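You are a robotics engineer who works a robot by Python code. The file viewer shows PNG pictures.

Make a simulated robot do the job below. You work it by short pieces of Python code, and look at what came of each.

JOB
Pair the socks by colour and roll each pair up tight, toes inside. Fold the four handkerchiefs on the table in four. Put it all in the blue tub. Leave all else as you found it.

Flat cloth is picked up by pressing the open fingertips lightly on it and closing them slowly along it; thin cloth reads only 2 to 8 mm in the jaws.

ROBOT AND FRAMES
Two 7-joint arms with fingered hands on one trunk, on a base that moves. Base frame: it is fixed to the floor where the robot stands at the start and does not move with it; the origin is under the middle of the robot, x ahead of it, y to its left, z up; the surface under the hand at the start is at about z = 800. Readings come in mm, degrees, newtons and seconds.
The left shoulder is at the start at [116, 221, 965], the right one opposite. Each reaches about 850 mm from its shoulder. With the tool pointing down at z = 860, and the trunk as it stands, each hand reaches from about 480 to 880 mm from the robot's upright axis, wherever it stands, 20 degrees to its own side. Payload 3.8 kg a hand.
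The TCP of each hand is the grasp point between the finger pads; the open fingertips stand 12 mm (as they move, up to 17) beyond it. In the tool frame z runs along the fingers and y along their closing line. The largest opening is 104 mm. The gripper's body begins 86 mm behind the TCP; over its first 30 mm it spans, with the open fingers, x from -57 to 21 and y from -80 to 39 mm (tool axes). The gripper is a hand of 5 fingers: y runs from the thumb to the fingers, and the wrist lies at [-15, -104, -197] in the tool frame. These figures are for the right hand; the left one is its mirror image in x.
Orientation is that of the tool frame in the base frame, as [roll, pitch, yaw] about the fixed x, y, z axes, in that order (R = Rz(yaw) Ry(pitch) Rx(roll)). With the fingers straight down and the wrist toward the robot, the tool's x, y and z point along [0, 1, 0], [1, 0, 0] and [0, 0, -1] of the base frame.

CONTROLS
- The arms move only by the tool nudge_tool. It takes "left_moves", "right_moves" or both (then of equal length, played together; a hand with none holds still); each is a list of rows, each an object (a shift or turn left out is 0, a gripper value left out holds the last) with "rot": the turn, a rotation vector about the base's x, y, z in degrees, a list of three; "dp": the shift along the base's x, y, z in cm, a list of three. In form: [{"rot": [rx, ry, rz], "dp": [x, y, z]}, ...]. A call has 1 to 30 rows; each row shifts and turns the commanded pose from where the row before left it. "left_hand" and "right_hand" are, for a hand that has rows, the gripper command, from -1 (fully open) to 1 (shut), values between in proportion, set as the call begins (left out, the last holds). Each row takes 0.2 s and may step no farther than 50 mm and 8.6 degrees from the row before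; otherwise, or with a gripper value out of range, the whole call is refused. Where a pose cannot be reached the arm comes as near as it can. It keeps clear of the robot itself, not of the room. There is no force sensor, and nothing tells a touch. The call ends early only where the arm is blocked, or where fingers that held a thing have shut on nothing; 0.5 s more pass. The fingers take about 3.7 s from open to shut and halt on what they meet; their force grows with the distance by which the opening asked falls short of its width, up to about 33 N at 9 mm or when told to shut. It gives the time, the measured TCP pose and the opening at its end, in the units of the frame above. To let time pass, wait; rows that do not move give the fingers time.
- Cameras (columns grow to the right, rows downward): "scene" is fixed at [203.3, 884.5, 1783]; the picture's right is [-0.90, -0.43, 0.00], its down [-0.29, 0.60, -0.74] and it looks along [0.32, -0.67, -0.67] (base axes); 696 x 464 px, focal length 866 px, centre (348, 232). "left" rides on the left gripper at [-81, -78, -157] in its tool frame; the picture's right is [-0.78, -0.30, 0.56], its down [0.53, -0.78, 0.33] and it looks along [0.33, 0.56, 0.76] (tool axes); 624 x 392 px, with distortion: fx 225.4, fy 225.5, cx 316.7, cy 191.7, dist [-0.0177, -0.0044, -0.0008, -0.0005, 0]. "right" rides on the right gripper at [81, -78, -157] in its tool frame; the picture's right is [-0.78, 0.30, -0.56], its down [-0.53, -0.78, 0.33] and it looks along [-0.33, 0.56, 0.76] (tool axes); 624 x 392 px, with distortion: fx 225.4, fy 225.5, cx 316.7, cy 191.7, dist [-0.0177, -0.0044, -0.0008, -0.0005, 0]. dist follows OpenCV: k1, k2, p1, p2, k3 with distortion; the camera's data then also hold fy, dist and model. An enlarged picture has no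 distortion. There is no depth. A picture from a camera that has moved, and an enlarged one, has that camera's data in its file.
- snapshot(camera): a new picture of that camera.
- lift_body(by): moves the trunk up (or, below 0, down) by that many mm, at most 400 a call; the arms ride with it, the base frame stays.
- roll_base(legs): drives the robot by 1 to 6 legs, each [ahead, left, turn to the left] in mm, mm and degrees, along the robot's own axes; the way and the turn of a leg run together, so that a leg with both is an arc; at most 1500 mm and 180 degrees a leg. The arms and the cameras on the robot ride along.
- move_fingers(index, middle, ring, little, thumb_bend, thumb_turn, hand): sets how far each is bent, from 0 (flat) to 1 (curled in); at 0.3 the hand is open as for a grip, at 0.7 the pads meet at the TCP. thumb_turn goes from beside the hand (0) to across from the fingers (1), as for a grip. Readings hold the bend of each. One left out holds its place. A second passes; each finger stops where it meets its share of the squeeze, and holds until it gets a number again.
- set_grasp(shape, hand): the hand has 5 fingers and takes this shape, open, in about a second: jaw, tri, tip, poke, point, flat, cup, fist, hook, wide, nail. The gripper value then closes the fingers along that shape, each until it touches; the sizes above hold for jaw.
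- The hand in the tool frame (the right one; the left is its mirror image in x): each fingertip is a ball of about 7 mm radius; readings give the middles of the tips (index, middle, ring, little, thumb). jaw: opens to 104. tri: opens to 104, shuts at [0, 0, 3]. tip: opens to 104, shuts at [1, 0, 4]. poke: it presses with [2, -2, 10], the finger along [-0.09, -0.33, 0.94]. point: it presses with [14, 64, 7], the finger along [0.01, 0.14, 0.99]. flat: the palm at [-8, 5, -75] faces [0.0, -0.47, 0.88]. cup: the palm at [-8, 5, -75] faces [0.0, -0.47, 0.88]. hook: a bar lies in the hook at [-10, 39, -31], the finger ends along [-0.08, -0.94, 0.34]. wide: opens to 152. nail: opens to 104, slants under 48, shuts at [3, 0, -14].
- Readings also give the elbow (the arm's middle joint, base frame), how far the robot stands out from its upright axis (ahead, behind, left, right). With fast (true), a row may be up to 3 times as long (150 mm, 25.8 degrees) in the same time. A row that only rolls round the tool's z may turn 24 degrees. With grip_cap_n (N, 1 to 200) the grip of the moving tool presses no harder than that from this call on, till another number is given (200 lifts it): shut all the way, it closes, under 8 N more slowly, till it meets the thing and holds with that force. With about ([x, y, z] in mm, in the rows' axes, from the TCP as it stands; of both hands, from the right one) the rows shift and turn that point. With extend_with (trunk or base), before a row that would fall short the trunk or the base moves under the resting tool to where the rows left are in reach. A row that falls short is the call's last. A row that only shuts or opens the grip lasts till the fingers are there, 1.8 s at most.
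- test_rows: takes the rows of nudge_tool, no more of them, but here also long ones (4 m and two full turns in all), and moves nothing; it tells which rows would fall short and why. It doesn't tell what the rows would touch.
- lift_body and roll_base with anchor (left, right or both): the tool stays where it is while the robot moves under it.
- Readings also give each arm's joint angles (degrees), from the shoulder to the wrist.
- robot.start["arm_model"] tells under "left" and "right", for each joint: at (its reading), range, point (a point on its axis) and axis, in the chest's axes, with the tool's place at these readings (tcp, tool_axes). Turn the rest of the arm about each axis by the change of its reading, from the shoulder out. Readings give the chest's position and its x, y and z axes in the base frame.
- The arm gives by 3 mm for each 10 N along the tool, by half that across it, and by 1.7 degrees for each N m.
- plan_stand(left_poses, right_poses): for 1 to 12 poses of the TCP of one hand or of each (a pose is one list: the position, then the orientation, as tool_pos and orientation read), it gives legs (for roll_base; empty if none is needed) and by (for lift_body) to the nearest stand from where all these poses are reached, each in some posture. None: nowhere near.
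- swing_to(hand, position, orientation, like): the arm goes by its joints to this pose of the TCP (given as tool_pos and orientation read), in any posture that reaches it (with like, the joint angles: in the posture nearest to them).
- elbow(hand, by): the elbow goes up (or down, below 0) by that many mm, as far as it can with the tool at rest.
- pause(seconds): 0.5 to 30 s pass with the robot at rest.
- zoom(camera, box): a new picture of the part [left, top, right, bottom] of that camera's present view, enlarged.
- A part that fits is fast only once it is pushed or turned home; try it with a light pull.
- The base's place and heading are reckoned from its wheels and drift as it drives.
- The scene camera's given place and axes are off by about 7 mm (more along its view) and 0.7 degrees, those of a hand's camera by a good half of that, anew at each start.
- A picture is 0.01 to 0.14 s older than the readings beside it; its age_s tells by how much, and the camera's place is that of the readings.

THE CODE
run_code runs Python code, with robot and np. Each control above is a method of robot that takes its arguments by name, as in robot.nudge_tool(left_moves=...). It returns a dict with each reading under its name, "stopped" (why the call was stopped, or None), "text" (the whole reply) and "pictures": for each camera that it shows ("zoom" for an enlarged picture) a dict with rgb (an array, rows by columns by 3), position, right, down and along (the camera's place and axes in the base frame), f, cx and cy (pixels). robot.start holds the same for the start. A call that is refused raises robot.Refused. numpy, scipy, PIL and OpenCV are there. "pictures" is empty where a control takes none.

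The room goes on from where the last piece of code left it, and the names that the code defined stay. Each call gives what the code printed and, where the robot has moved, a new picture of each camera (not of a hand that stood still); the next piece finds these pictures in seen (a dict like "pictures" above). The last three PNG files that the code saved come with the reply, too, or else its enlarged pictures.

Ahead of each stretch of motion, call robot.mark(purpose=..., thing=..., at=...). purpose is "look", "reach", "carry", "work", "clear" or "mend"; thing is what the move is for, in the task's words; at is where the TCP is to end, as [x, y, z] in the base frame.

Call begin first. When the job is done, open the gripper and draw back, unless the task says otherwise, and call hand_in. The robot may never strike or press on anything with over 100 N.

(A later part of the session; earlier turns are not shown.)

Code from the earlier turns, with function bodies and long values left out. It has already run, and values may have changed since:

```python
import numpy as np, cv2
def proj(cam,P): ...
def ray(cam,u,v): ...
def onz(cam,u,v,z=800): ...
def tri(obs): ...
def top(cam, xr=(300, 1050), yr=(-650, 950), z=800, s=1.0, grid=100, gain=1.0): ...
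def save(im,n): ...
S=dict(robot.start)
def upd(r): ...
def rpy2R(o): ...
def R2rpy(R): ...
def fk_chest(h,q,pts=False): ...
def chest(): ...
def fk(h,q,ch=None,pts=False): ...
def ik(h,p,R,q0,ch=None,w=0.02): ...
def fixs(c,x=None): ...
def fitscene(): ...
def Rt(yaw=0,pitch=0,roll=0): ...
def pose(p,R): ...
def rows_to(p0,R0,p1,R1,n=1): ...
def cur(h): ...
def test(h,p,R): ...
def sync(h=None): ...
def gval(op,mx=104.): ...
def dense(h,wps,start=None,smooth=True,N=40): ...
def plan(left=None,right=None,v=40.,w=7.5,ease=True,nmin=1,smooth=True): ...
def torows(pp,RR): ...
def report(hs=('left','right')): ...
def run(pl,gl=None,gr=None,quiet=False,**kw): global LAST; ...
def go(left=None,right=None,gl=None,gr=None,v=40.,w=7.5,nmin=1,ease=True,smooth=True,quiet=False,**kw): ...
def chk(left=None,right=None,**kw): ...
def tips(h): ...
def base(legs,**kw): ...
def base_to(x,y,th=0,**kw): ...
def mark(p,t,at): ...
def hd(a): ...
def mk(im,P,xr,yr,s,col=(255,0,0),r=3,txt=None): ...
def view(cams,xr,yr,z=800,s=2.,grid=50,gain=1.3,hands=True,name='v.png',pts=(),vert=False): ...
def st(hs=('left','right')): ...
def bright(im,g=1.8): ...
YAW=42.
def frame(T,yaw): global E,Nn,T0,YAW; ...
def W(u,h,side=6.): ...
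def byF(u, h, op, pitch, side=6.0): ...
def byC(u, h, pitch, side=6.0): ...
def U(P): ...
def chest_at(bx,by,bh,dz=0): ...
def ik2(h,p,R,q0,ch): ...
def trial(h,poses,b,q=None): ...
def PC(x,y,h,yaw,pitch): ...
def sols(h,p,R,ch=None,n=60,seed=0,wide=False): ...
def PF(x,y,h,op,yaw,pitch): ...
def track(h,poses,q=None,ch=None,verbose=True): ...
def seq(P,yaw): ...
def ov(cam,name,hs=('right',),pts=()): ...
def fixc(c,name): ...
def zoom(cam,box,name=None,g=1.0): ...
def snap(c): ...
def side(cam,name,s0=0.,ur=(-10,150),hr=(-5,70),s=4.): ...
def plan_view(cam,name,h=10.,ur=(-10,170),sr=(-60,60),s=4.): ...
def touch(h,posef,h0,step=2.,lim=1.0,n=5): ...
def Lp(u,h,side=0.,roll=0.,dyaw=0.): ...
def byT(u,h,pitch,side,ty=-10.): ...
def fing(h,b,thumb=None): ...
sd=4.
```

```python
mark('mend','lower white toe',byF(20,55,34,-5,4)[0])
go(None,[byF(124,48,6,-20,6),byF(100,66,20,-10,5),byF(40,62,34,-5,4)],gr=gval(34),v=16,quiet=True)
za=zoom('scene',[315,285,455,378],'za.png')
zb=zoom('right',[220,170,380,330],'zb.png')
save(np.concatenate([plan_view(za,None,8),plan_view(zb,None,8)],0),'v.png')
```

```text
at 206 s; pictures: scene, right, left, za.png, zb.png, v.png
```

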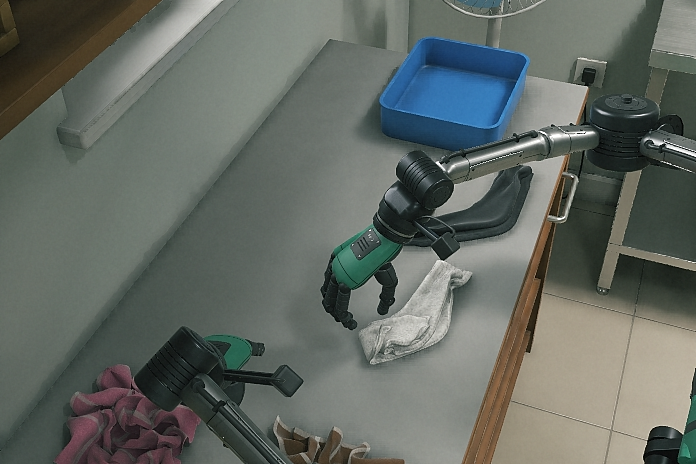

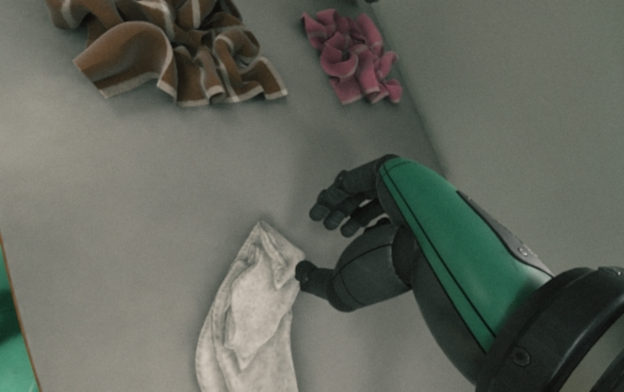

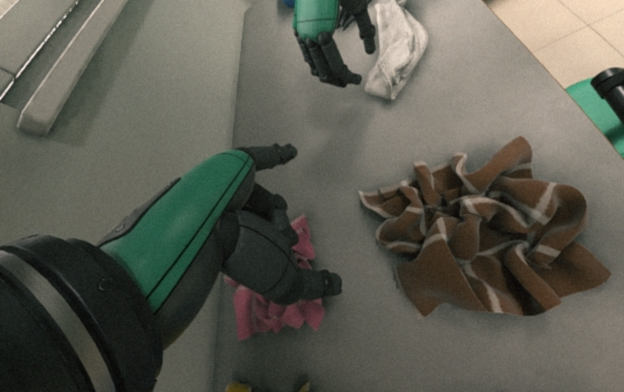

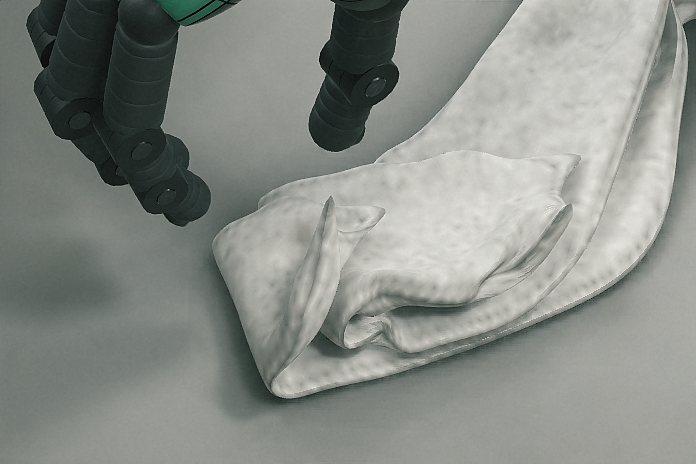

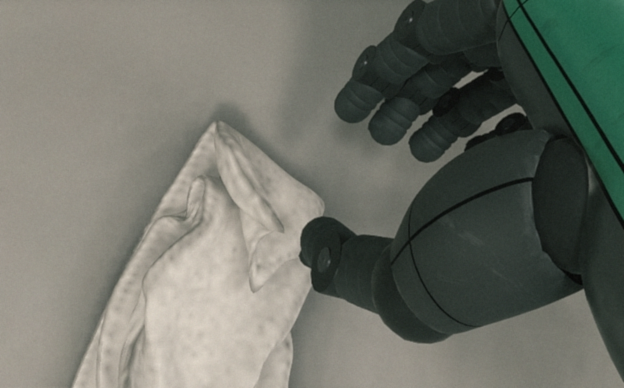

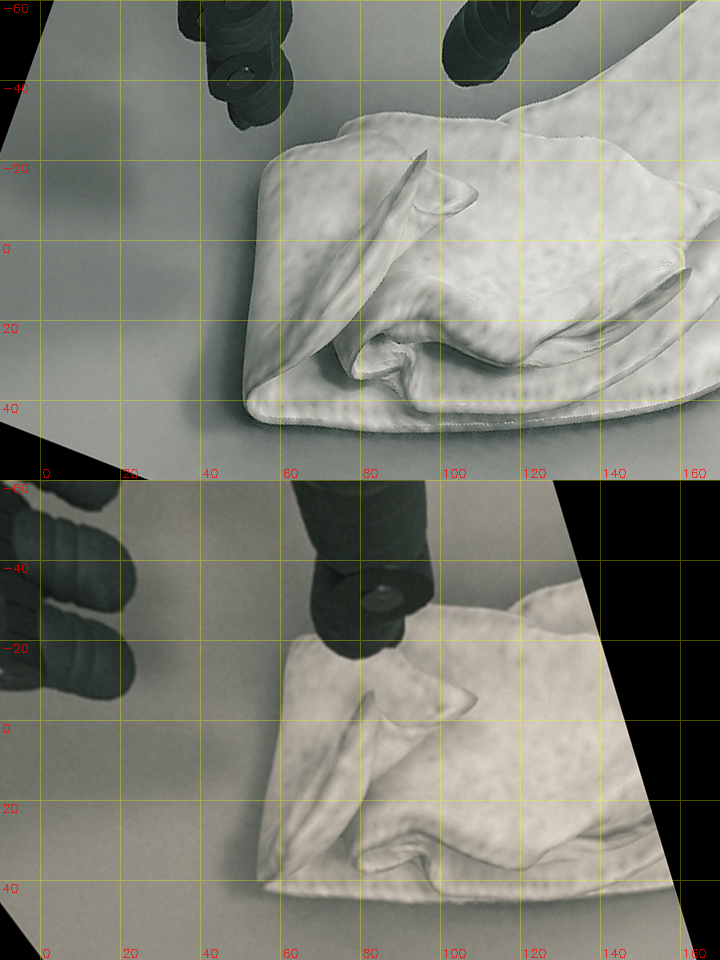

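```python
sd=16.
def byTo(u,h,op,pitch,side): return byT(u,h,pitch,side,ty=-(op/2+7+1))
mark('work','white pair',byTo(105,18,30,22,sd)[0])
go(None,[byTo(105,50,46,-13,sd)],gr=gval(46),v=14,nmin=3,quiet=True)
go(None,[byTo(105,18,46,-13.5,sd)],v=14,quiet=True); st(['right']); print([U(t) for t in tips('right')])
go(None,[byTo(105,18,32,-16.5,sd)],gr=gval(32),nmin=3,ease=False,quiet=True); print([U(t) for t in tips('right')])
za=zoom('scene',[335,290,465,377],'za.png')
go(None,[byTo(105,18,30,3,sd),byTo(105,18,28,22,sd)],gr=gval(28),w=6,quiet=True); print([U(t) for t in tips('right')])
zb=zoom('scene',[335,290,465,377],'zb.png')
zc=zoom('left',[335,35,435,120],'zc.png')
```

```text
right cmd z 811.7 err [ 0.5 -0.6  1.1] rot [0.4 0.1 0.1] tipz [801.7 803.2 804.7 817.1 817.5] open 44.2 [0.53, 0.53, 0.52, 0.53, 0.54, 1.0]
[array([46.7, 20.9,  4.7]), array([46.6,  3.7,  6.2]), array([ 45.1, -11.5,   7.7]), array([ 39.9, -27.1,  20.1]), array([104.4,  15. ,  20.5])]
[array([63.5, 21.6,  5.7]), array([63.1,  4.2,  5.6]), array([ 60.8, -11.1,   6.1]), array([ 55.8, -27.9,  18.3]), array([98.1, 14.9, 17.4])]
[array([69.7, 20.9, 33.2]), array([68.8,  4.6, 32.5]), array([ 74.8, -11.5,  33.8]), array([ 77.2, -27.1,  46.6]), array([101.5,  15.2,  22.1])]
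at 211 s; pictures: scene, right, za.png, zb.png, zc.png
```

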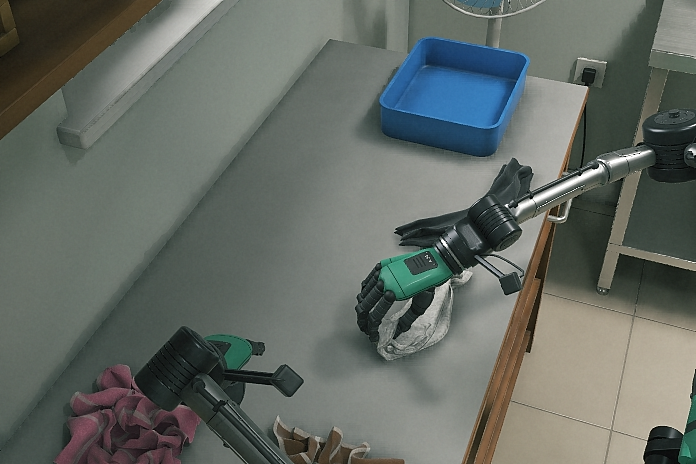

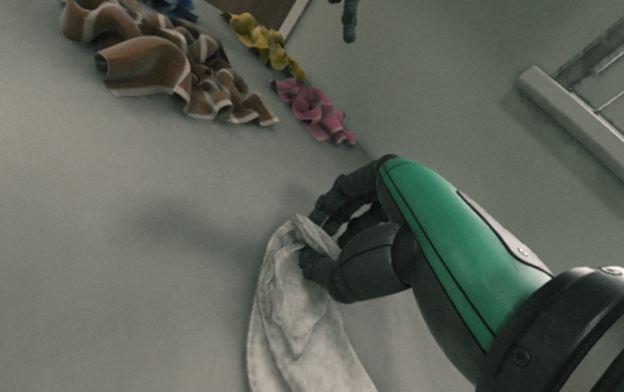

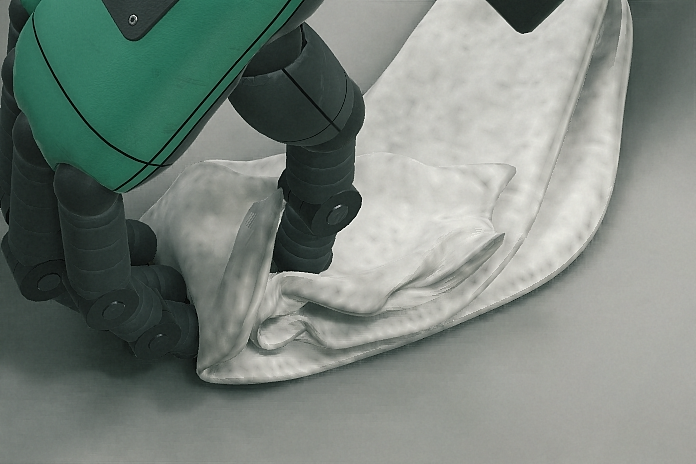

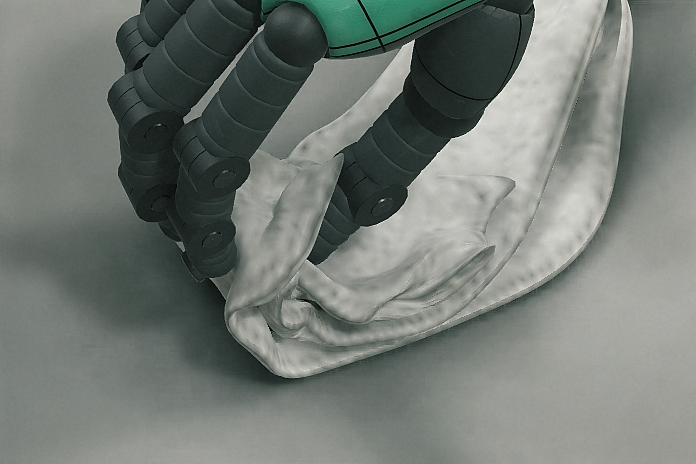

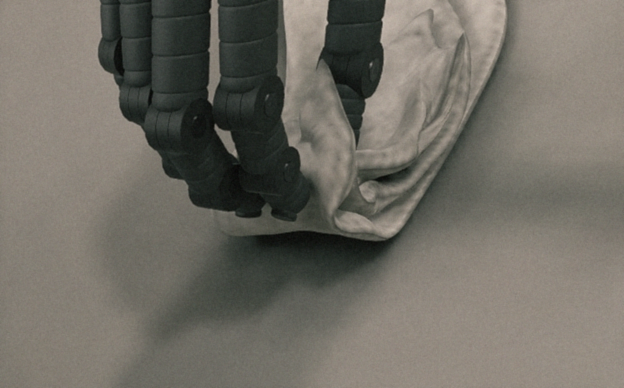

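```python
mark('work','white pair',byF(108,24,28,-20,21)[0])
go(None,[byF(80,37,28,2,17),byF(96,35,28,-14,19),byF(110,24,28,-22,21)],gr=gval(30),v=8,w=6,quiet=True); print([U(t) for t in tips('right')])
za=zoom('scene',[345,285,475,372],'za.png')
go(None,[byF(110,50,30,-20,21),byF(72,56,50,-15,14)],gr=gval(50),v=14,quiet=True)
zb=zoom('scene',[345,285,475,372],'zb.png')
zd=zoom('right',[200,190,380,370])
save(np.concatenate([plan_view(zb,None,12,ur=(30,210)),plan_view(zd,None,12,ur=(30,210))],0),'v.png')
```

```text
[array([109.3,  26.1,  24.1]), array([109.2,   8.9,  23.7]), array([108.5,  -5.7,  26.4]), array([101.6, -22.6,  38.1]), array([151. ,  19.8,  41.4])]
at 215 s; pictures: scene, right, za.png, zb.png, v.png
```

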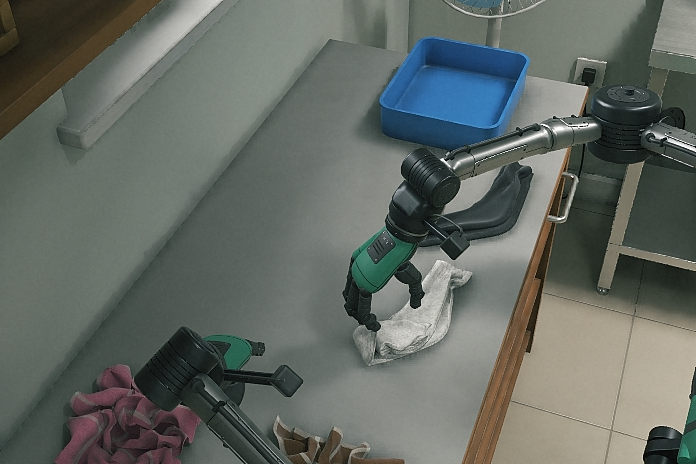

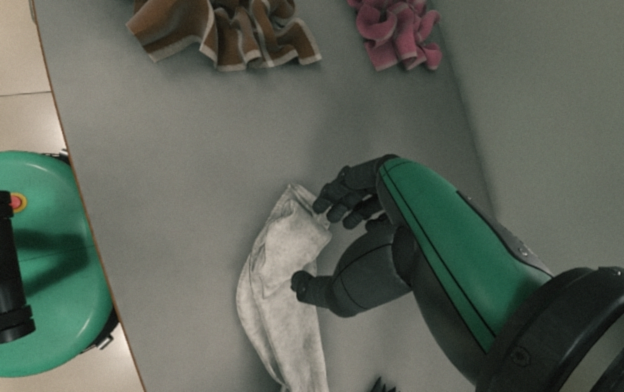

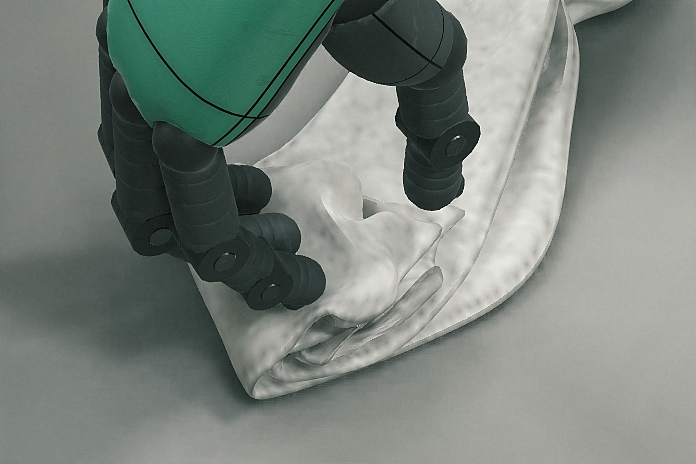

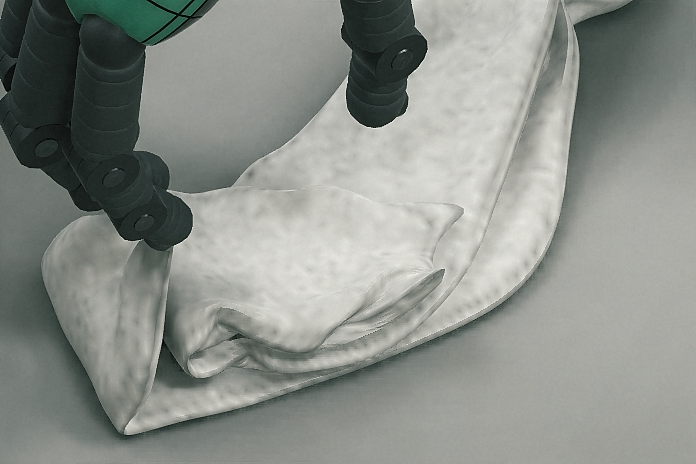

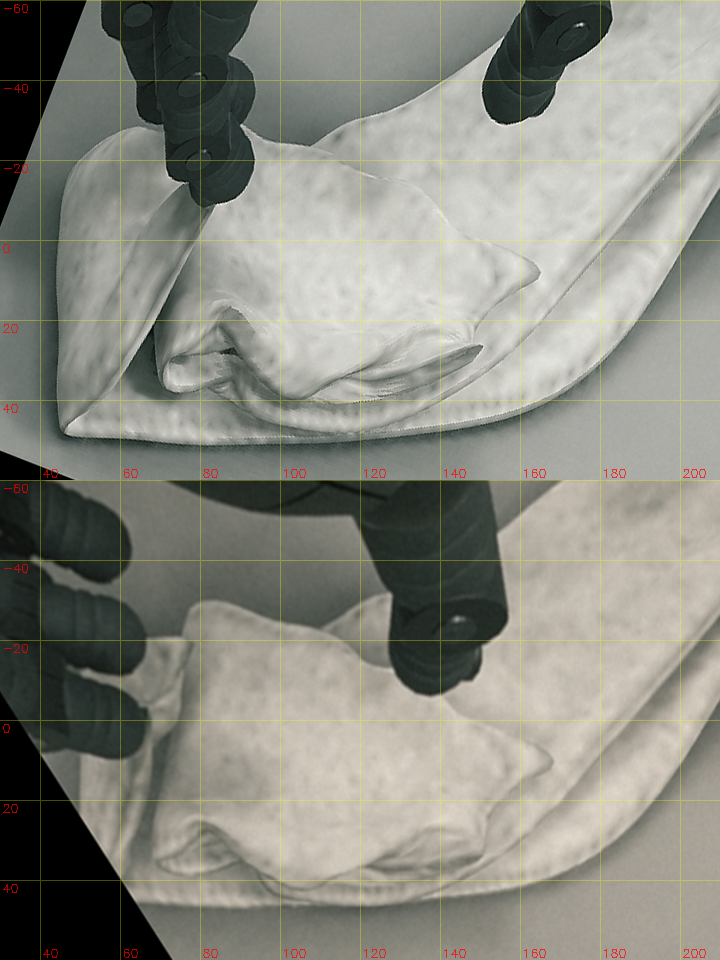

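```python
sd=16.
mark('mend','lower white toe',byF(112,24,28,-22,21)[0])
go(None,[byF(66,72,54,-14,sd),byF(38,62,54,-11,sd),byTo(106,18,55,-11.6,sd)],gr=gval(55),v=16,quiet=True); print([U(t) for t in tips('right')])
go(None,[byTo(106,18,38,-15,sd)],gr=gval(38),nmin=4,ease=False,quiet=True); print([U(t) for t in tips('right')])
go(None,[byTo(106,18,34,3,sd),byTo(106,18,28,22,sd)],gr=gval(28),w=6,quiet=True); print([U(t) for t in tips('right')])
go(None,[byF(80,37,28,2,17),byF(96,35,28,-14,19),byF(111,24,28,-22,21)],v=8,w=6,quiet=True); print([U(t) for t in tips('right')])
za=zoom('scene',[345,285,475,372],'za.png')
zd=zoom('right',[220,170,380,330],'zb.png')
save(np.concatenate([plan_view(za,None,20,ur=(30,210)),plan_view(zd,None,20,ur=(30,210))],0),'v.png')
```

```text
[array([37.8, 21.2,  5.5]), array([37.5,  4.8,  5.3]), array([ 35.9, -12.3,   7.7]), array([ 31.8, -26.8,  20.6]), array([105.4,  15.4,  19.5])]
[array([58. , 22. ,  5.7]), array([60.1,  4.2,  5.5]), array([ 56.7, -11.9,   7. ]), array([ 52.5, -27.3,  19.8]), array([93.2, 15.8, 18.2])]
[array([67.4, 21.5, 33.7]), array([66.8,  4.3, 33.6]), array([ 67.8, -13. ,  37.2]), array([ 70.1, -27.8,  49. ]), array([106.2,  14.7,  18. ])]
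[array([111.6,  26.5,  24.4]), array([111.2,   9.3,  24. ]), array([109.3,  -8. ,  27.2]), array([102.7, -22.7,  37.3]), array([150.4,  19.7,  40.2])]
at 223 s; pictures: scene, right, za.png, zb.png, v.png
```

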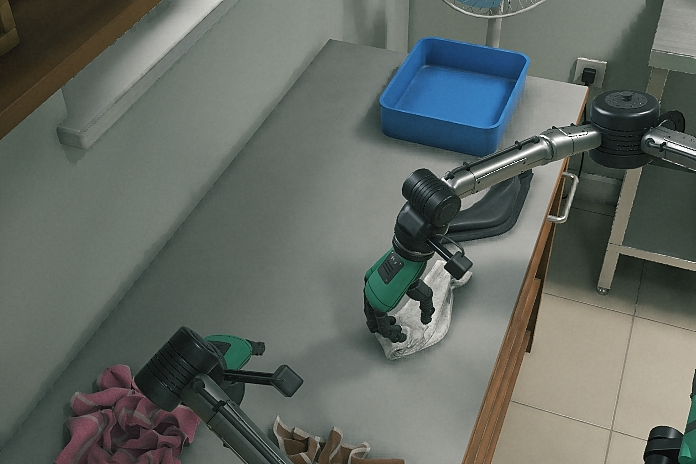

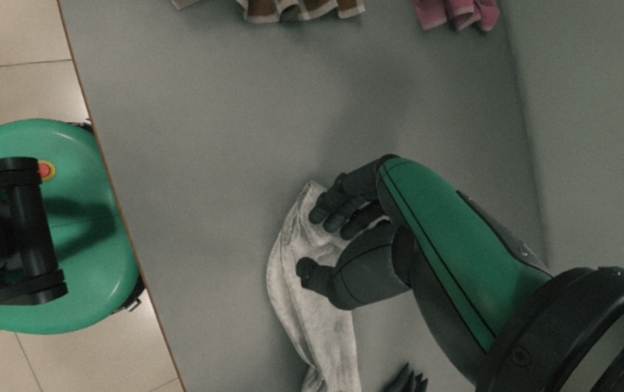

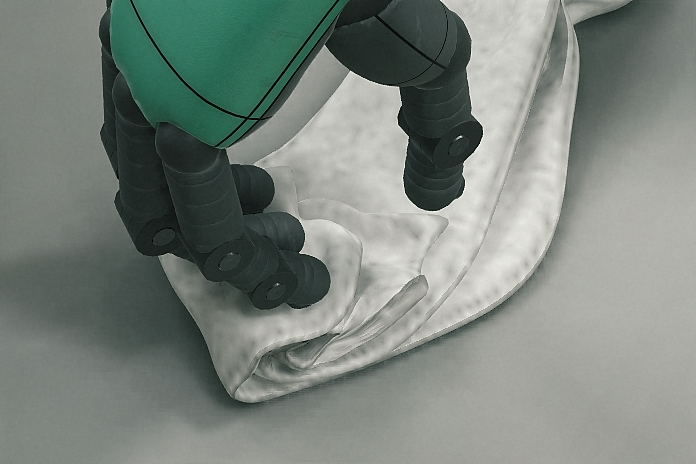

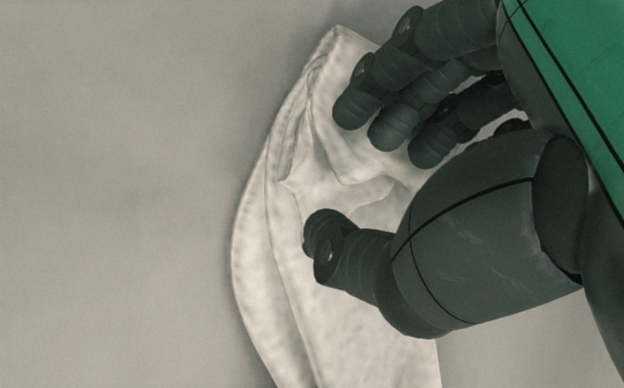

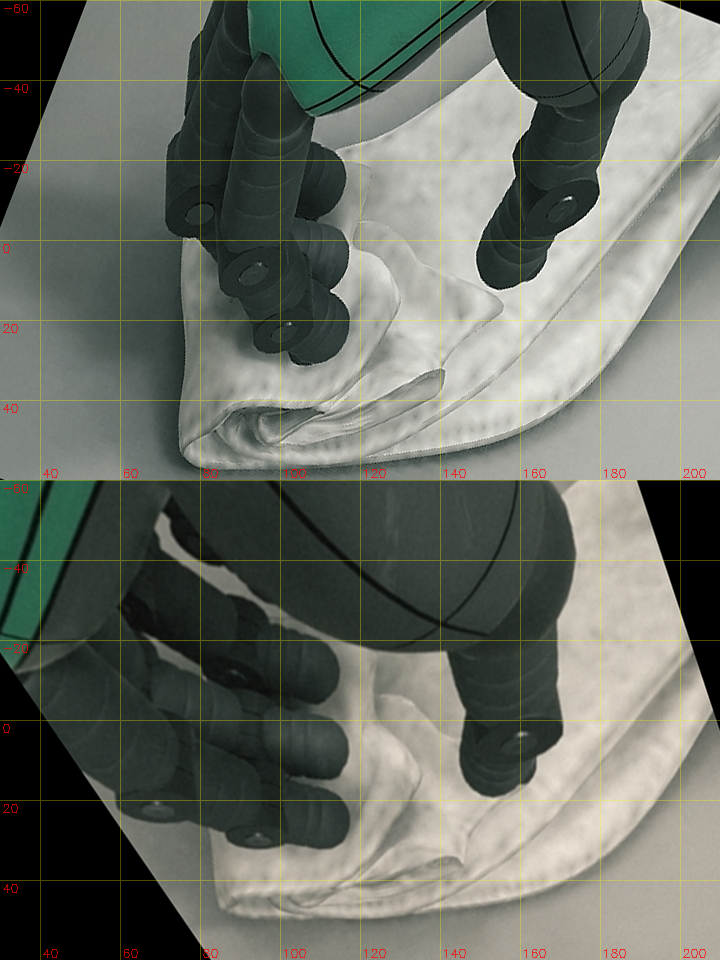

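```python
sd=21.
mark('work','white pair',byT(125,16,30,sd,-8)[0])
go(None,[byF(110,23,0,-30,sd)],gr=gval(3),nmin=6,ease=False,quiet=True); print([U(t) for t in tips('right')],S['right_opening'])
go(None,[byF(110,22,0,-5,sd),byT(125,15,24,sd,-8),byT(125,15,38,sd,-8)],w=7,v=8,quiet=True); print([U(t) for t in tips('right')])
za=zoom('scene',[345,285,475,372],'za.png')
fing('right',0.42); print([U(t) for t in tips('right')])
zb=zoom('scene',[335,285,465,372],'zb.png')
zc=zoom('left',[335,30,435,115],'zc.png')
```

```text
[array([110.4,  25.6,  22.9]), array([109.3,   9.6,  21.9]), array([108.1,  -7. ,  25.4]), array([101.6, -23. ,  36. ]), array([122.2,  20.2,  31.7])] 3.5
[array([112.4,  26.8,  22.9]), array([113.2,   9. ,  24.3]), array([113.3,  -8.7,  27.7]), array([120.6, -22.7,  38.6]), array([128.1,  19.6,  13.3])]
[array([97.5, 25.3, 33.9]), array([97.7,  9.3, 35.3]), array([96.6, -6.8, 38.2]), array([101.2, -21.6,  51.8]), array([127.9,  19.3,  13.2])]
at 229 s; pictures: scene, right, za.png, zb.png, zc.png
```

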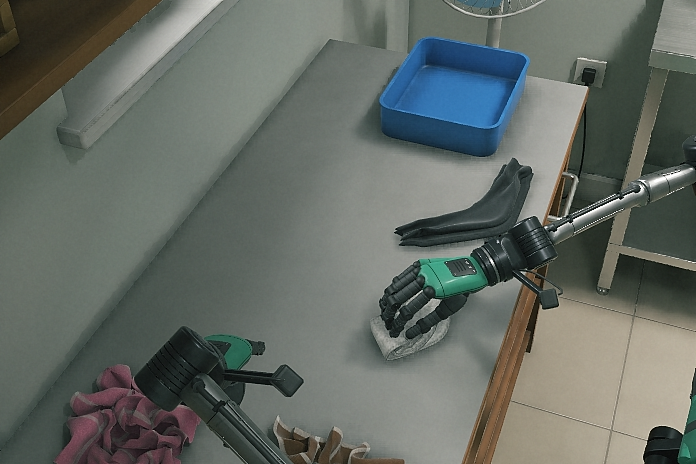

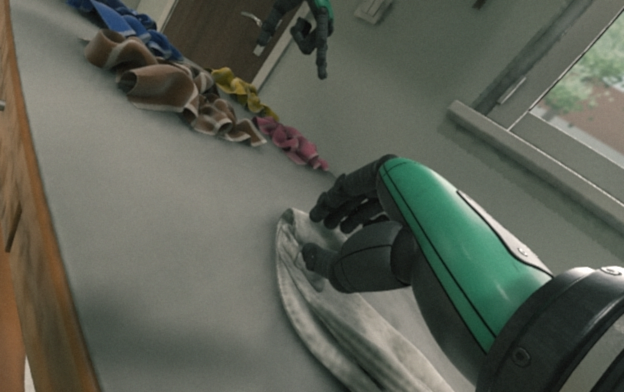

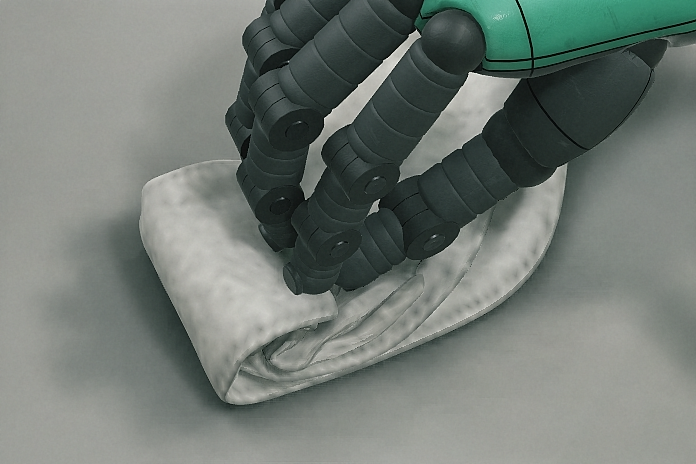

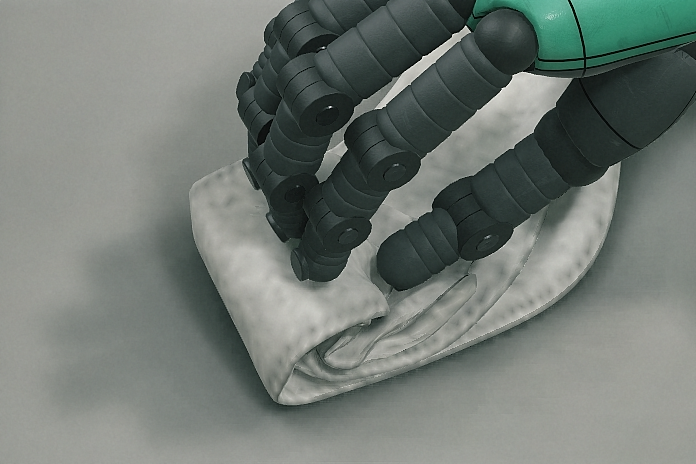

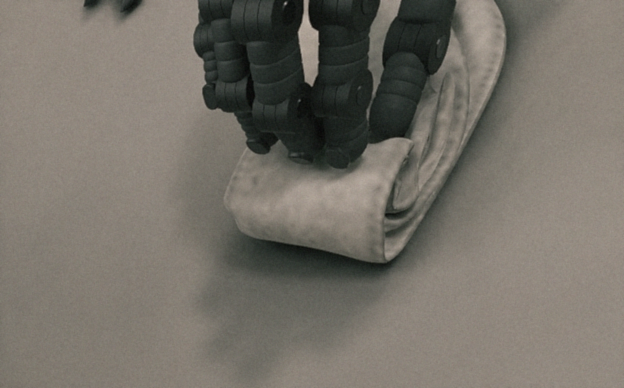

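```python
def byTip(u,h,pitch,side,tp,yaw=None):
    R=Rt(YAW if yaw is None else yaw,pitch); return (W(u,h,side)-R@np.array([0,tp[1],tp[2]]),R)
mark('work','white pair',byT(125,15,-8,sd,-8)[0])
fing('right',0.37); print([U(t) for t in tips('right')],S['right_fingertips'],S['right_bend'])
tp=S['right_fingertips'][4]
go(None,[byTip(127.5,13.5,15,sd-1,tp),byTip(127.5,13.5,-7.5,sd-1,tp)],w=7,quiet=True); print([U(t) for t in tips('right')])
zb=zoom('scene',[335,285,465,372],'zb.png')
zc=zoom('left',[335,30,435,115],'zc.png')
```

```text
[array([80. , 25.1, 49.4]), array([79.9,  9.5, 50. ]), array([81.8, -7.5, 53. ]), array([ 92.2, -24.1,  65. ]), array([128. ,  19.3,  13.2])] [[5.6, 49.7, 4.3], [-10.0, 50.1, 3.8], [-27.0, 50.4, 0.2], [-43.6, 49.5, -15.7], [-0.1, -10.4, 3.4]] [0.37, 0.37, 0.37, 0.39, 0.69, 1.0]
[array([67.7, 24.7,  5.2]), array([67.2,  9.1,  5.5]), array([66.4, -7.9,  9. ]), array([ 63.3, -24.5,  25.3]), array([125.7,  18.9,  14.4])]
at 232 s; pictures: scene, right, zb.png, zc.png
```

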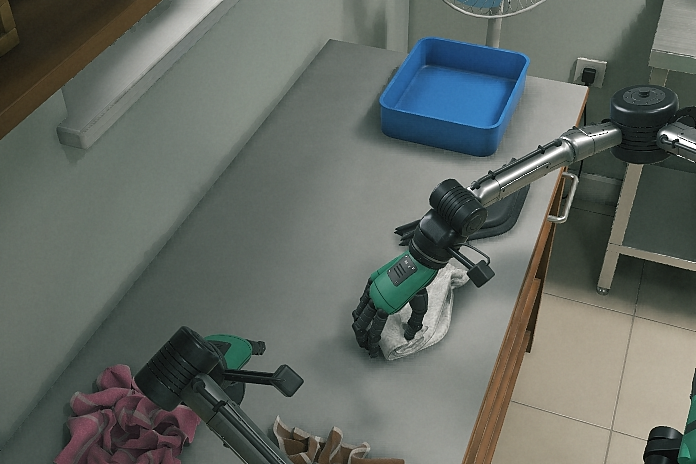

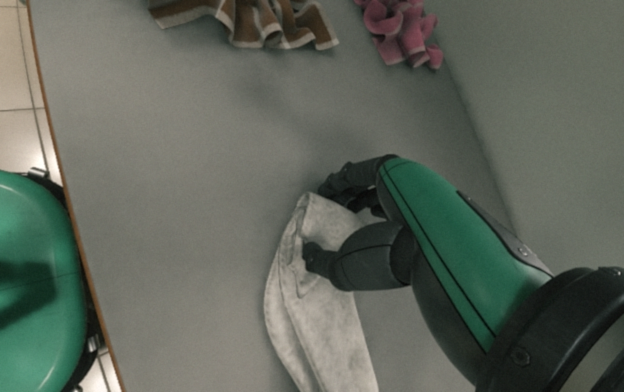

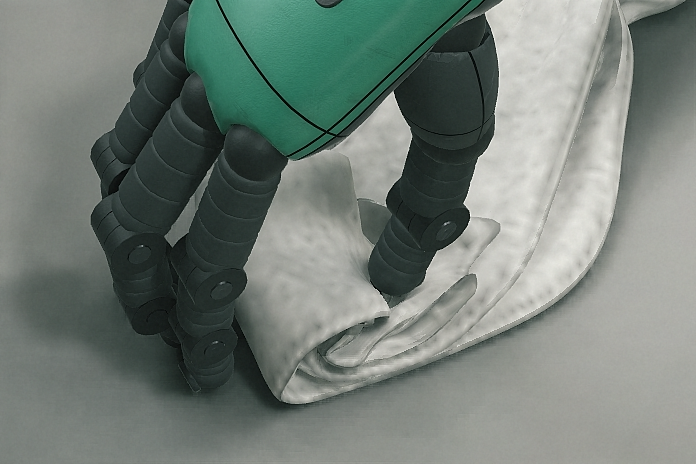

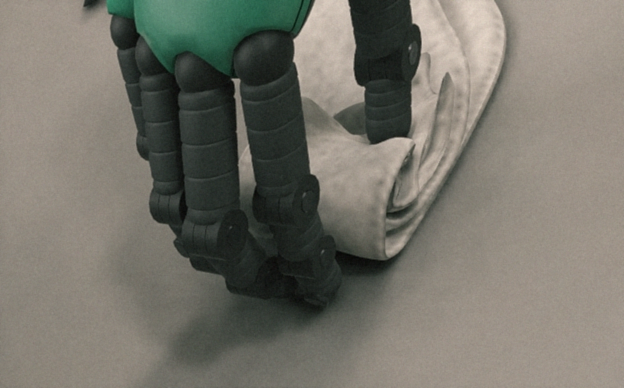

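```python
mark('work','white pair',byTip(127.5,14,45,sd-1,tp)[0])
fing('right',0.53); print([U(t) for t in tips('right')],S['right_bend'])
za=zoom('scene',[345,285,475,372],'za.png')
go(None,[byTip(127.5,14,20,sd-1,tp),byTip(127.5,15,44,sd-1,tp)],w=6,quiet=True); print([U(t) for t in tips('right')],S['right_fingertips'])
zb=zoom('scene',[345,285,475,372],'zb.png')
zc=zoom('left',[345,25,445,110],'zc.png')
```

```text
[array([88.1, 25.5,  6.1]), array([76.9,  8.1,  5.4]), array([86.8, -8.7, 10.5]), array([ 77.2, -25.1,  21.7]), array([126.2,  18.8,  13.3])] [0.52, 0.44, 0.53, 0.47, 0.69, 1.0]
[array([99.5, 23.9, 41.4]), array([90.8,  8. , 49.8]), array([101. ,  -8.8,  45.3]), array([108.3, -24. ,  54.9]), array([128.1,  18.4,  15.2])] [[5.0, 28.9, 4.3], [-11.0, 40.9, 4.1], [-27.7, 30.4, 0.2], [-42.9, 31.8, -11.9], [-0.5, -9.9, 3.4]]
at 237 s; pictures: scene, right, za.png, zb.png, zc.png
```

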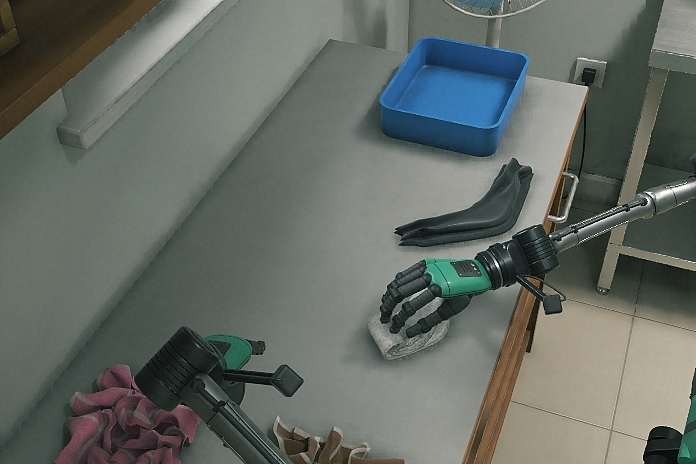

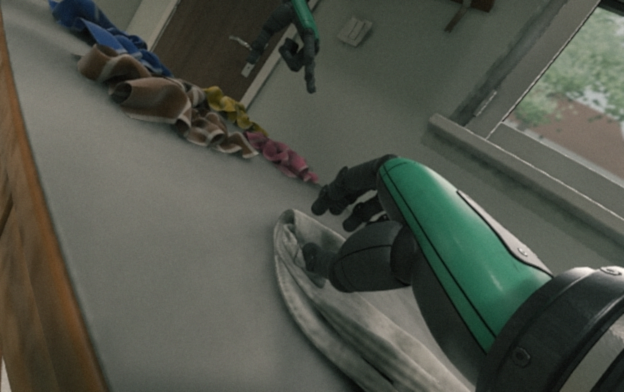

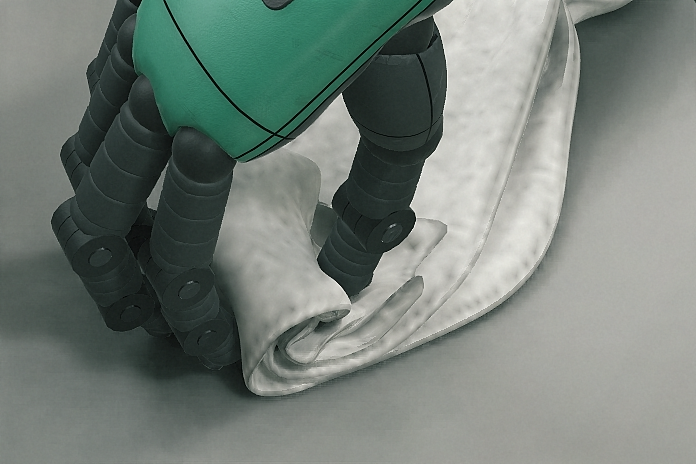

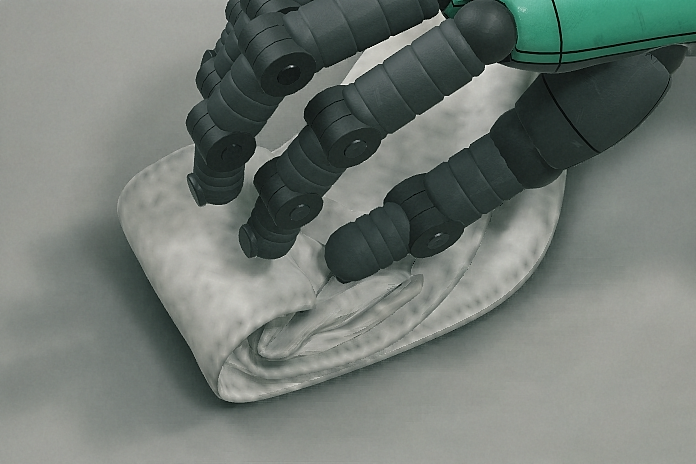

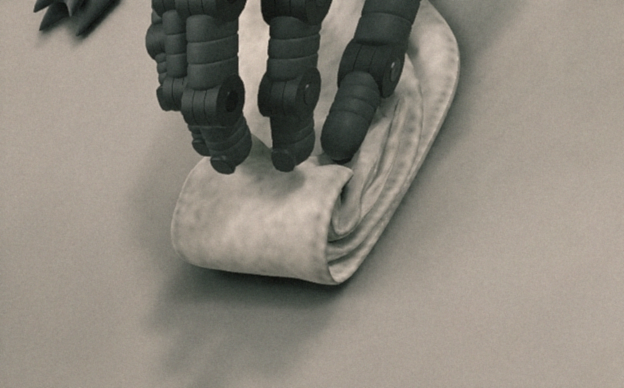

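```python
mark('mend','white pair',byTip(127.5,14,-8,sd-1,tp)[0])
fing('right',0.33); print(S['right_bend'])
go(None,[byTip(127.5,14,18,sd-1,tp),byTip(127.5,13.5,-5.5,sd-1,tp)],w=7.5,quiet=True); print([U(t) for t in tips('right')])
fing('right',0.52); print([U(t) for t in tips('right')],S['right_bend'])
go(None,[byTip(127.5,13.5,-10,sd-1,tp)],quiet=True)
fing('right',0.65); print([U(t) for t in tips('right')],S['right_bend'])
za=zoom('scene',[345,285,475,372],'za.png')
zc=zoom('left',[345,25,445,110],'zc.png')
```

```text
[0.44, 0.33, 0.35, 0.44, 0.69, 1.0]
[array([61.2, 24.7,  6.2]), array([62.8,  7.2,  6.1]), array([61.8, -9.7,  9.9]), array([ 63. , -25.2,  27.1]), array([126.5,  17.7,  13.7])]
[array([78.3, 24.9,  6.1]), array([86.1,  7.7,  8.4]), array([85.2, -9.7, 11.5]), array([ 70.5, -27.1,  24.5]), array([126.2,  17.6,  13.6])] [0.44, 0.51, 0.51, 0.41, 0.69, 1.0]
[array([94. , 24.6,  5.6]), array([102.4,   7.4,   8.7]), array([102.4,  -8.7,  12.3]), array([ 82.2, -29.3,  19.1]), array([127. ,  17.8,  13.6])] [0.57, 0.64, 0.64, 0.49, 0.68, 1.0]
at 243 s; pictures: scene, right, za.png, zc.png
```

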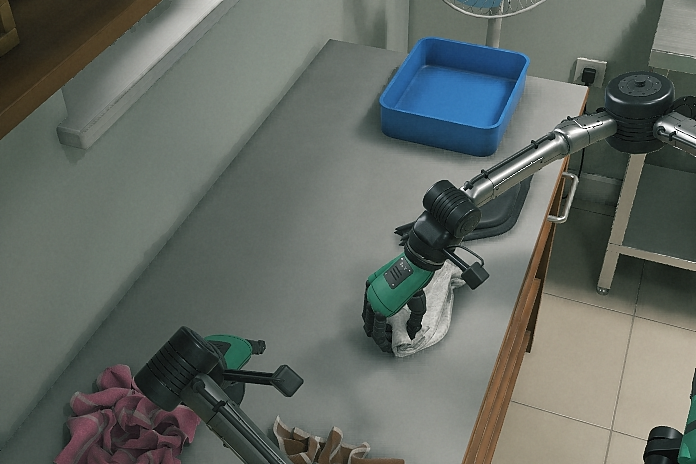

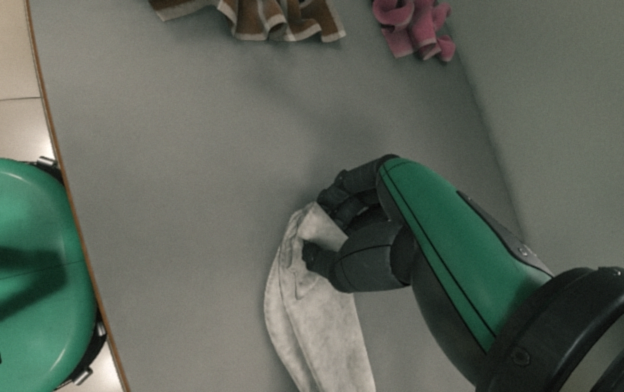

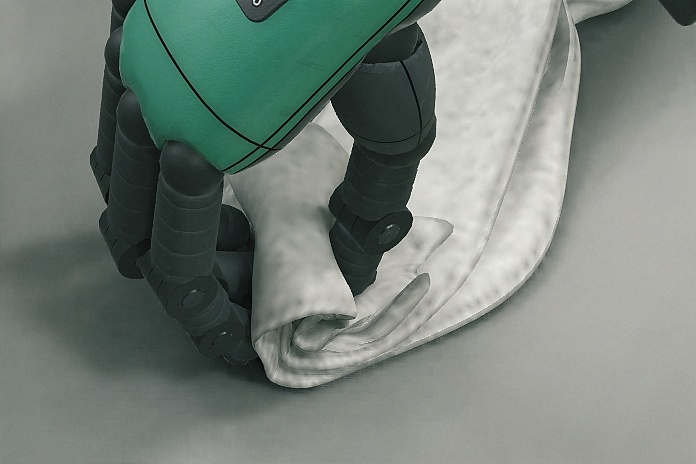

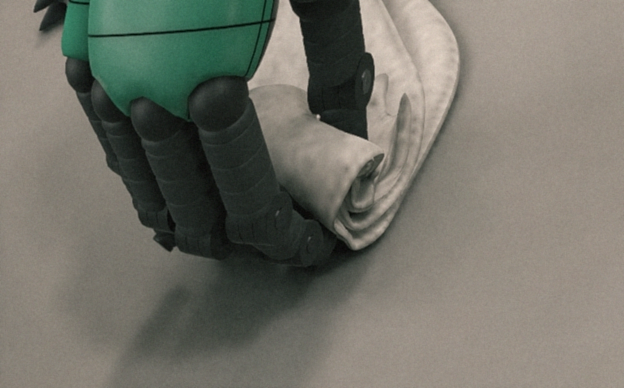

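```python
mark('work','white pair',byTip(131,22,46,sd-1,tp)[0])
go(None,[byTip(127.5,14.5,0,sd-1,tp)],quiet=True)
fing('right',0.65)
go(None,[byTip(128,16,24,sd-1,tp),byTip(132,23,46,sd-1,tp)],w=6,quiet=True); print([U(t) for t in tips('right')],S['right_bend'])
zb=zoom('scene',[345,285,475,372],'zb.png')
zc=zoom('left',[345,25,445,110],'zc.png')
za=zoom('right',[240,180,380,320],'za.png')
```

```text
[array([114.9,  24.4,  39.9]), array([115.1,   7.2,  39. ]), array([117.9,  -8.7,  41.7]), array([117.8, -26.7,  55.6]), array([133.6,  18.3,  22. ])] [0.64, 0.65, 0.65, 0.56, 0.68, 1.0]
at 248 s; pictures: scene, right, left, zb.png, zc.png, za.png
```

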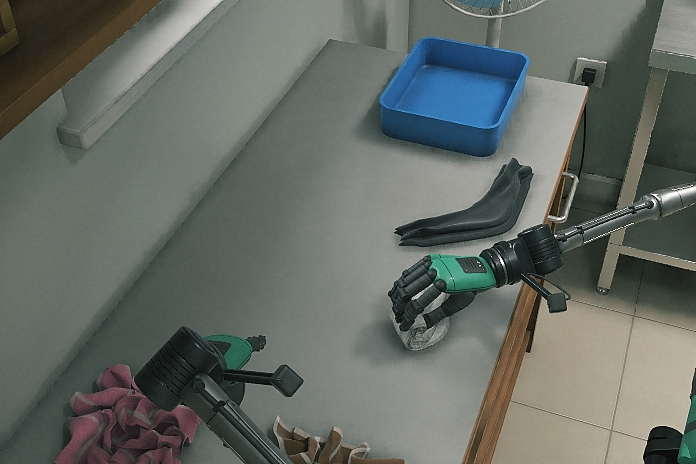

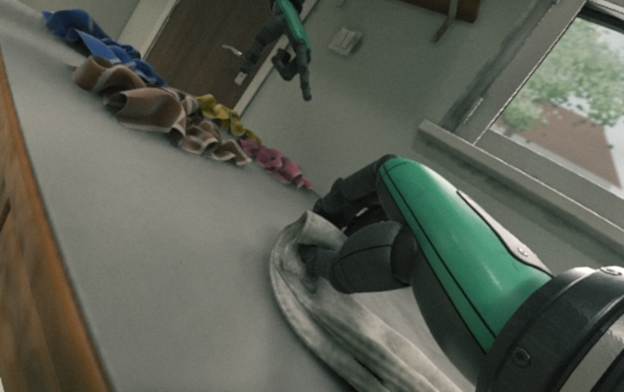

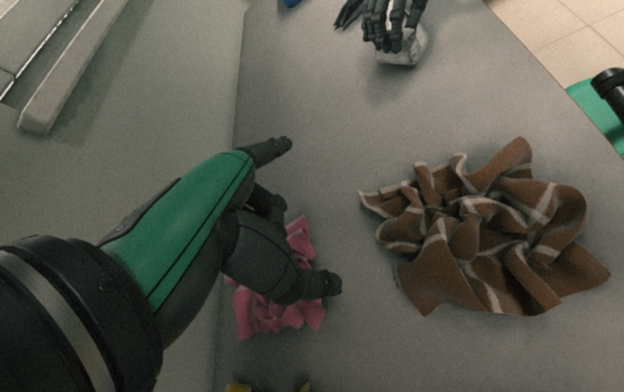

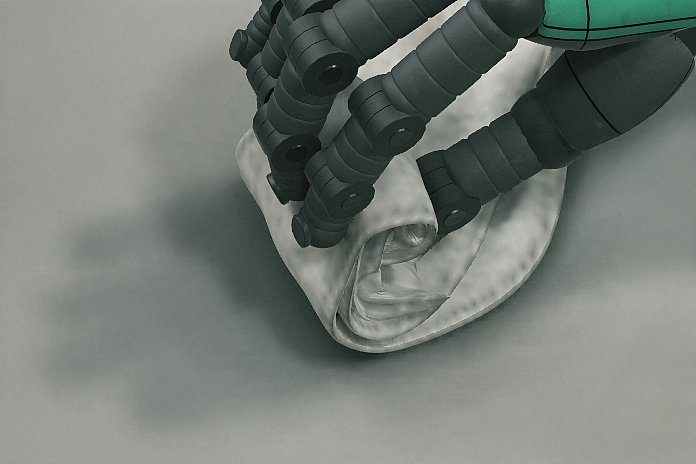

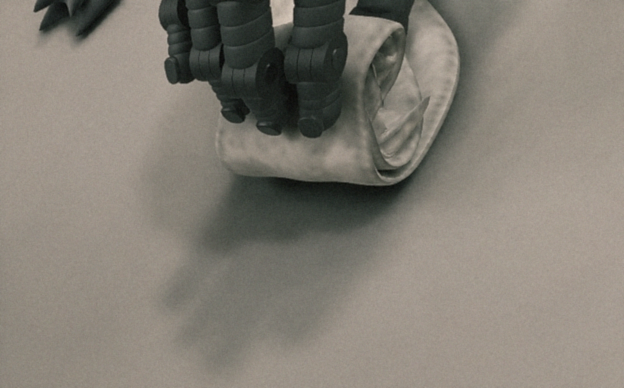

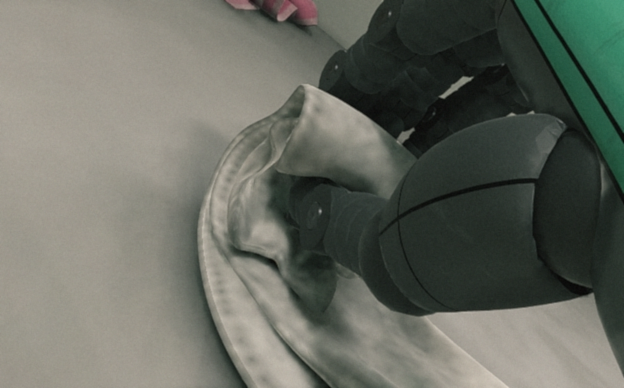

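```python
def byM(u,h,side,dyaw,pitch,op):   # by the middle finger's tip
    R=Rt(YAW+dyaw,pitch); return (W(u,h,side)-R@np.array([-11,op/2+7,4.]),R)
Rw=[byM(121,45,7,3,36,20),byM(130,45,5,9,20,34),byM(141,38,2,16,4,40)]
mark('work','white pair',Rw[-1][0])
if chk(None,Rw): go(None,Rw,gr=gval(40),v=7,w=6)
print([U(t) for t in tips('right')])
zb=zoom('scene',[355,275,485,362],'zb.png')
zc=zoom('left',[355,15,455,100],'zc.png')
za=zoom('right',[220,170,380,330],'za.png')
```

```text
7 rows: every row is in reach
right fingertips at the last pose, as now bent (base frame): [[489.0, 50.0, 833.0], [504.0, 43.0, 833.0], [518.0, 35.0, 837.0], [539.0, 35.0, 847.0], [483.0, 25.0, 832.0]]
right: tcp [487.4  34.7 836.7] err [ 0.2 -1.3 -0.4] rot [-0.   0.1  0.2] open 39.6 elbow [ 215. -307.  992.] q [ 63  53 -58 110  80 -58 -16]
[array([146.2,  17.1,  37.5]), array([141.8,   0.6,  37.4]), array([137.8, -14.1,  41.2]), array([131.4, -28.8,  53.7]), array([197.9,  -3.6,  35.4])]
at 251 s; pictures: scene, right, left, zb.png, zc.png, za.png
```

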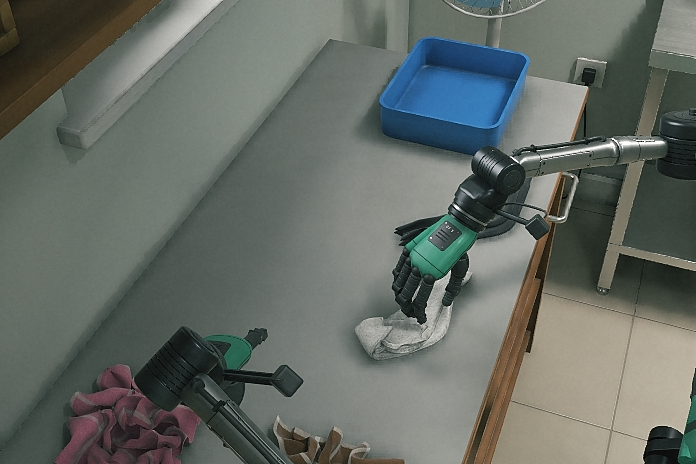

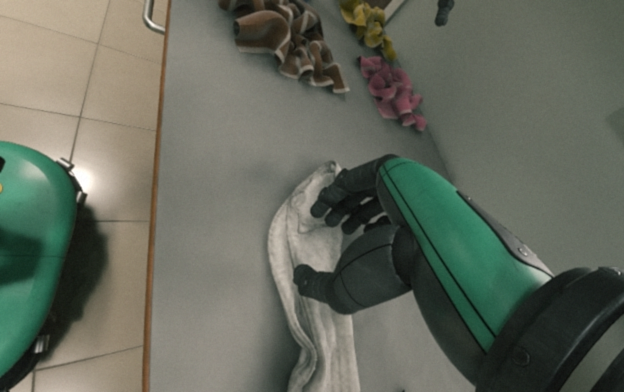

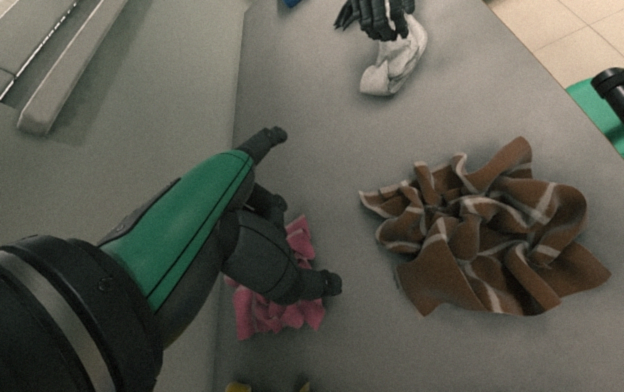

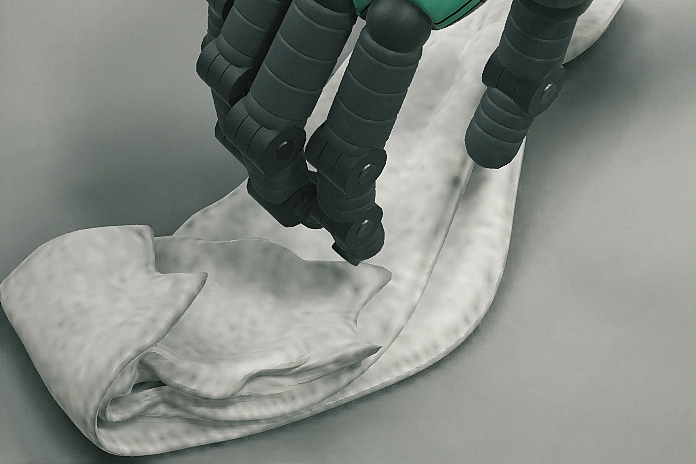

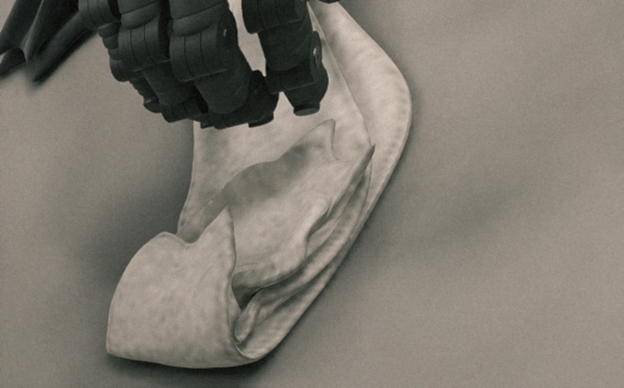

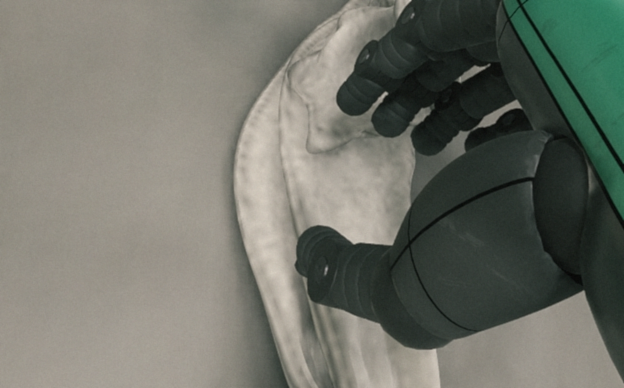

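```python
sd=14.
mark('mend','white pair',byTo(80,55,30,-12,sd)[0])
go(None,[byM(130,58,2,12,0,36),byTo(82,62,30,-12,sd)],gr=gval(30),v=18,quiet=True)
za=zoom('scene',[325,285,465,378],'za.png')
zd=zoom('right',[210,190,390,370],'zb.png')
save(np.concatenate([plan_view(za,None,15,ur=(10,190)),plan_view(zd,None,15,ur=(10,190))],0),'v.png')
```

```text
at 253 s; pictures: scene, right, za.png, zb.png, v.png
```

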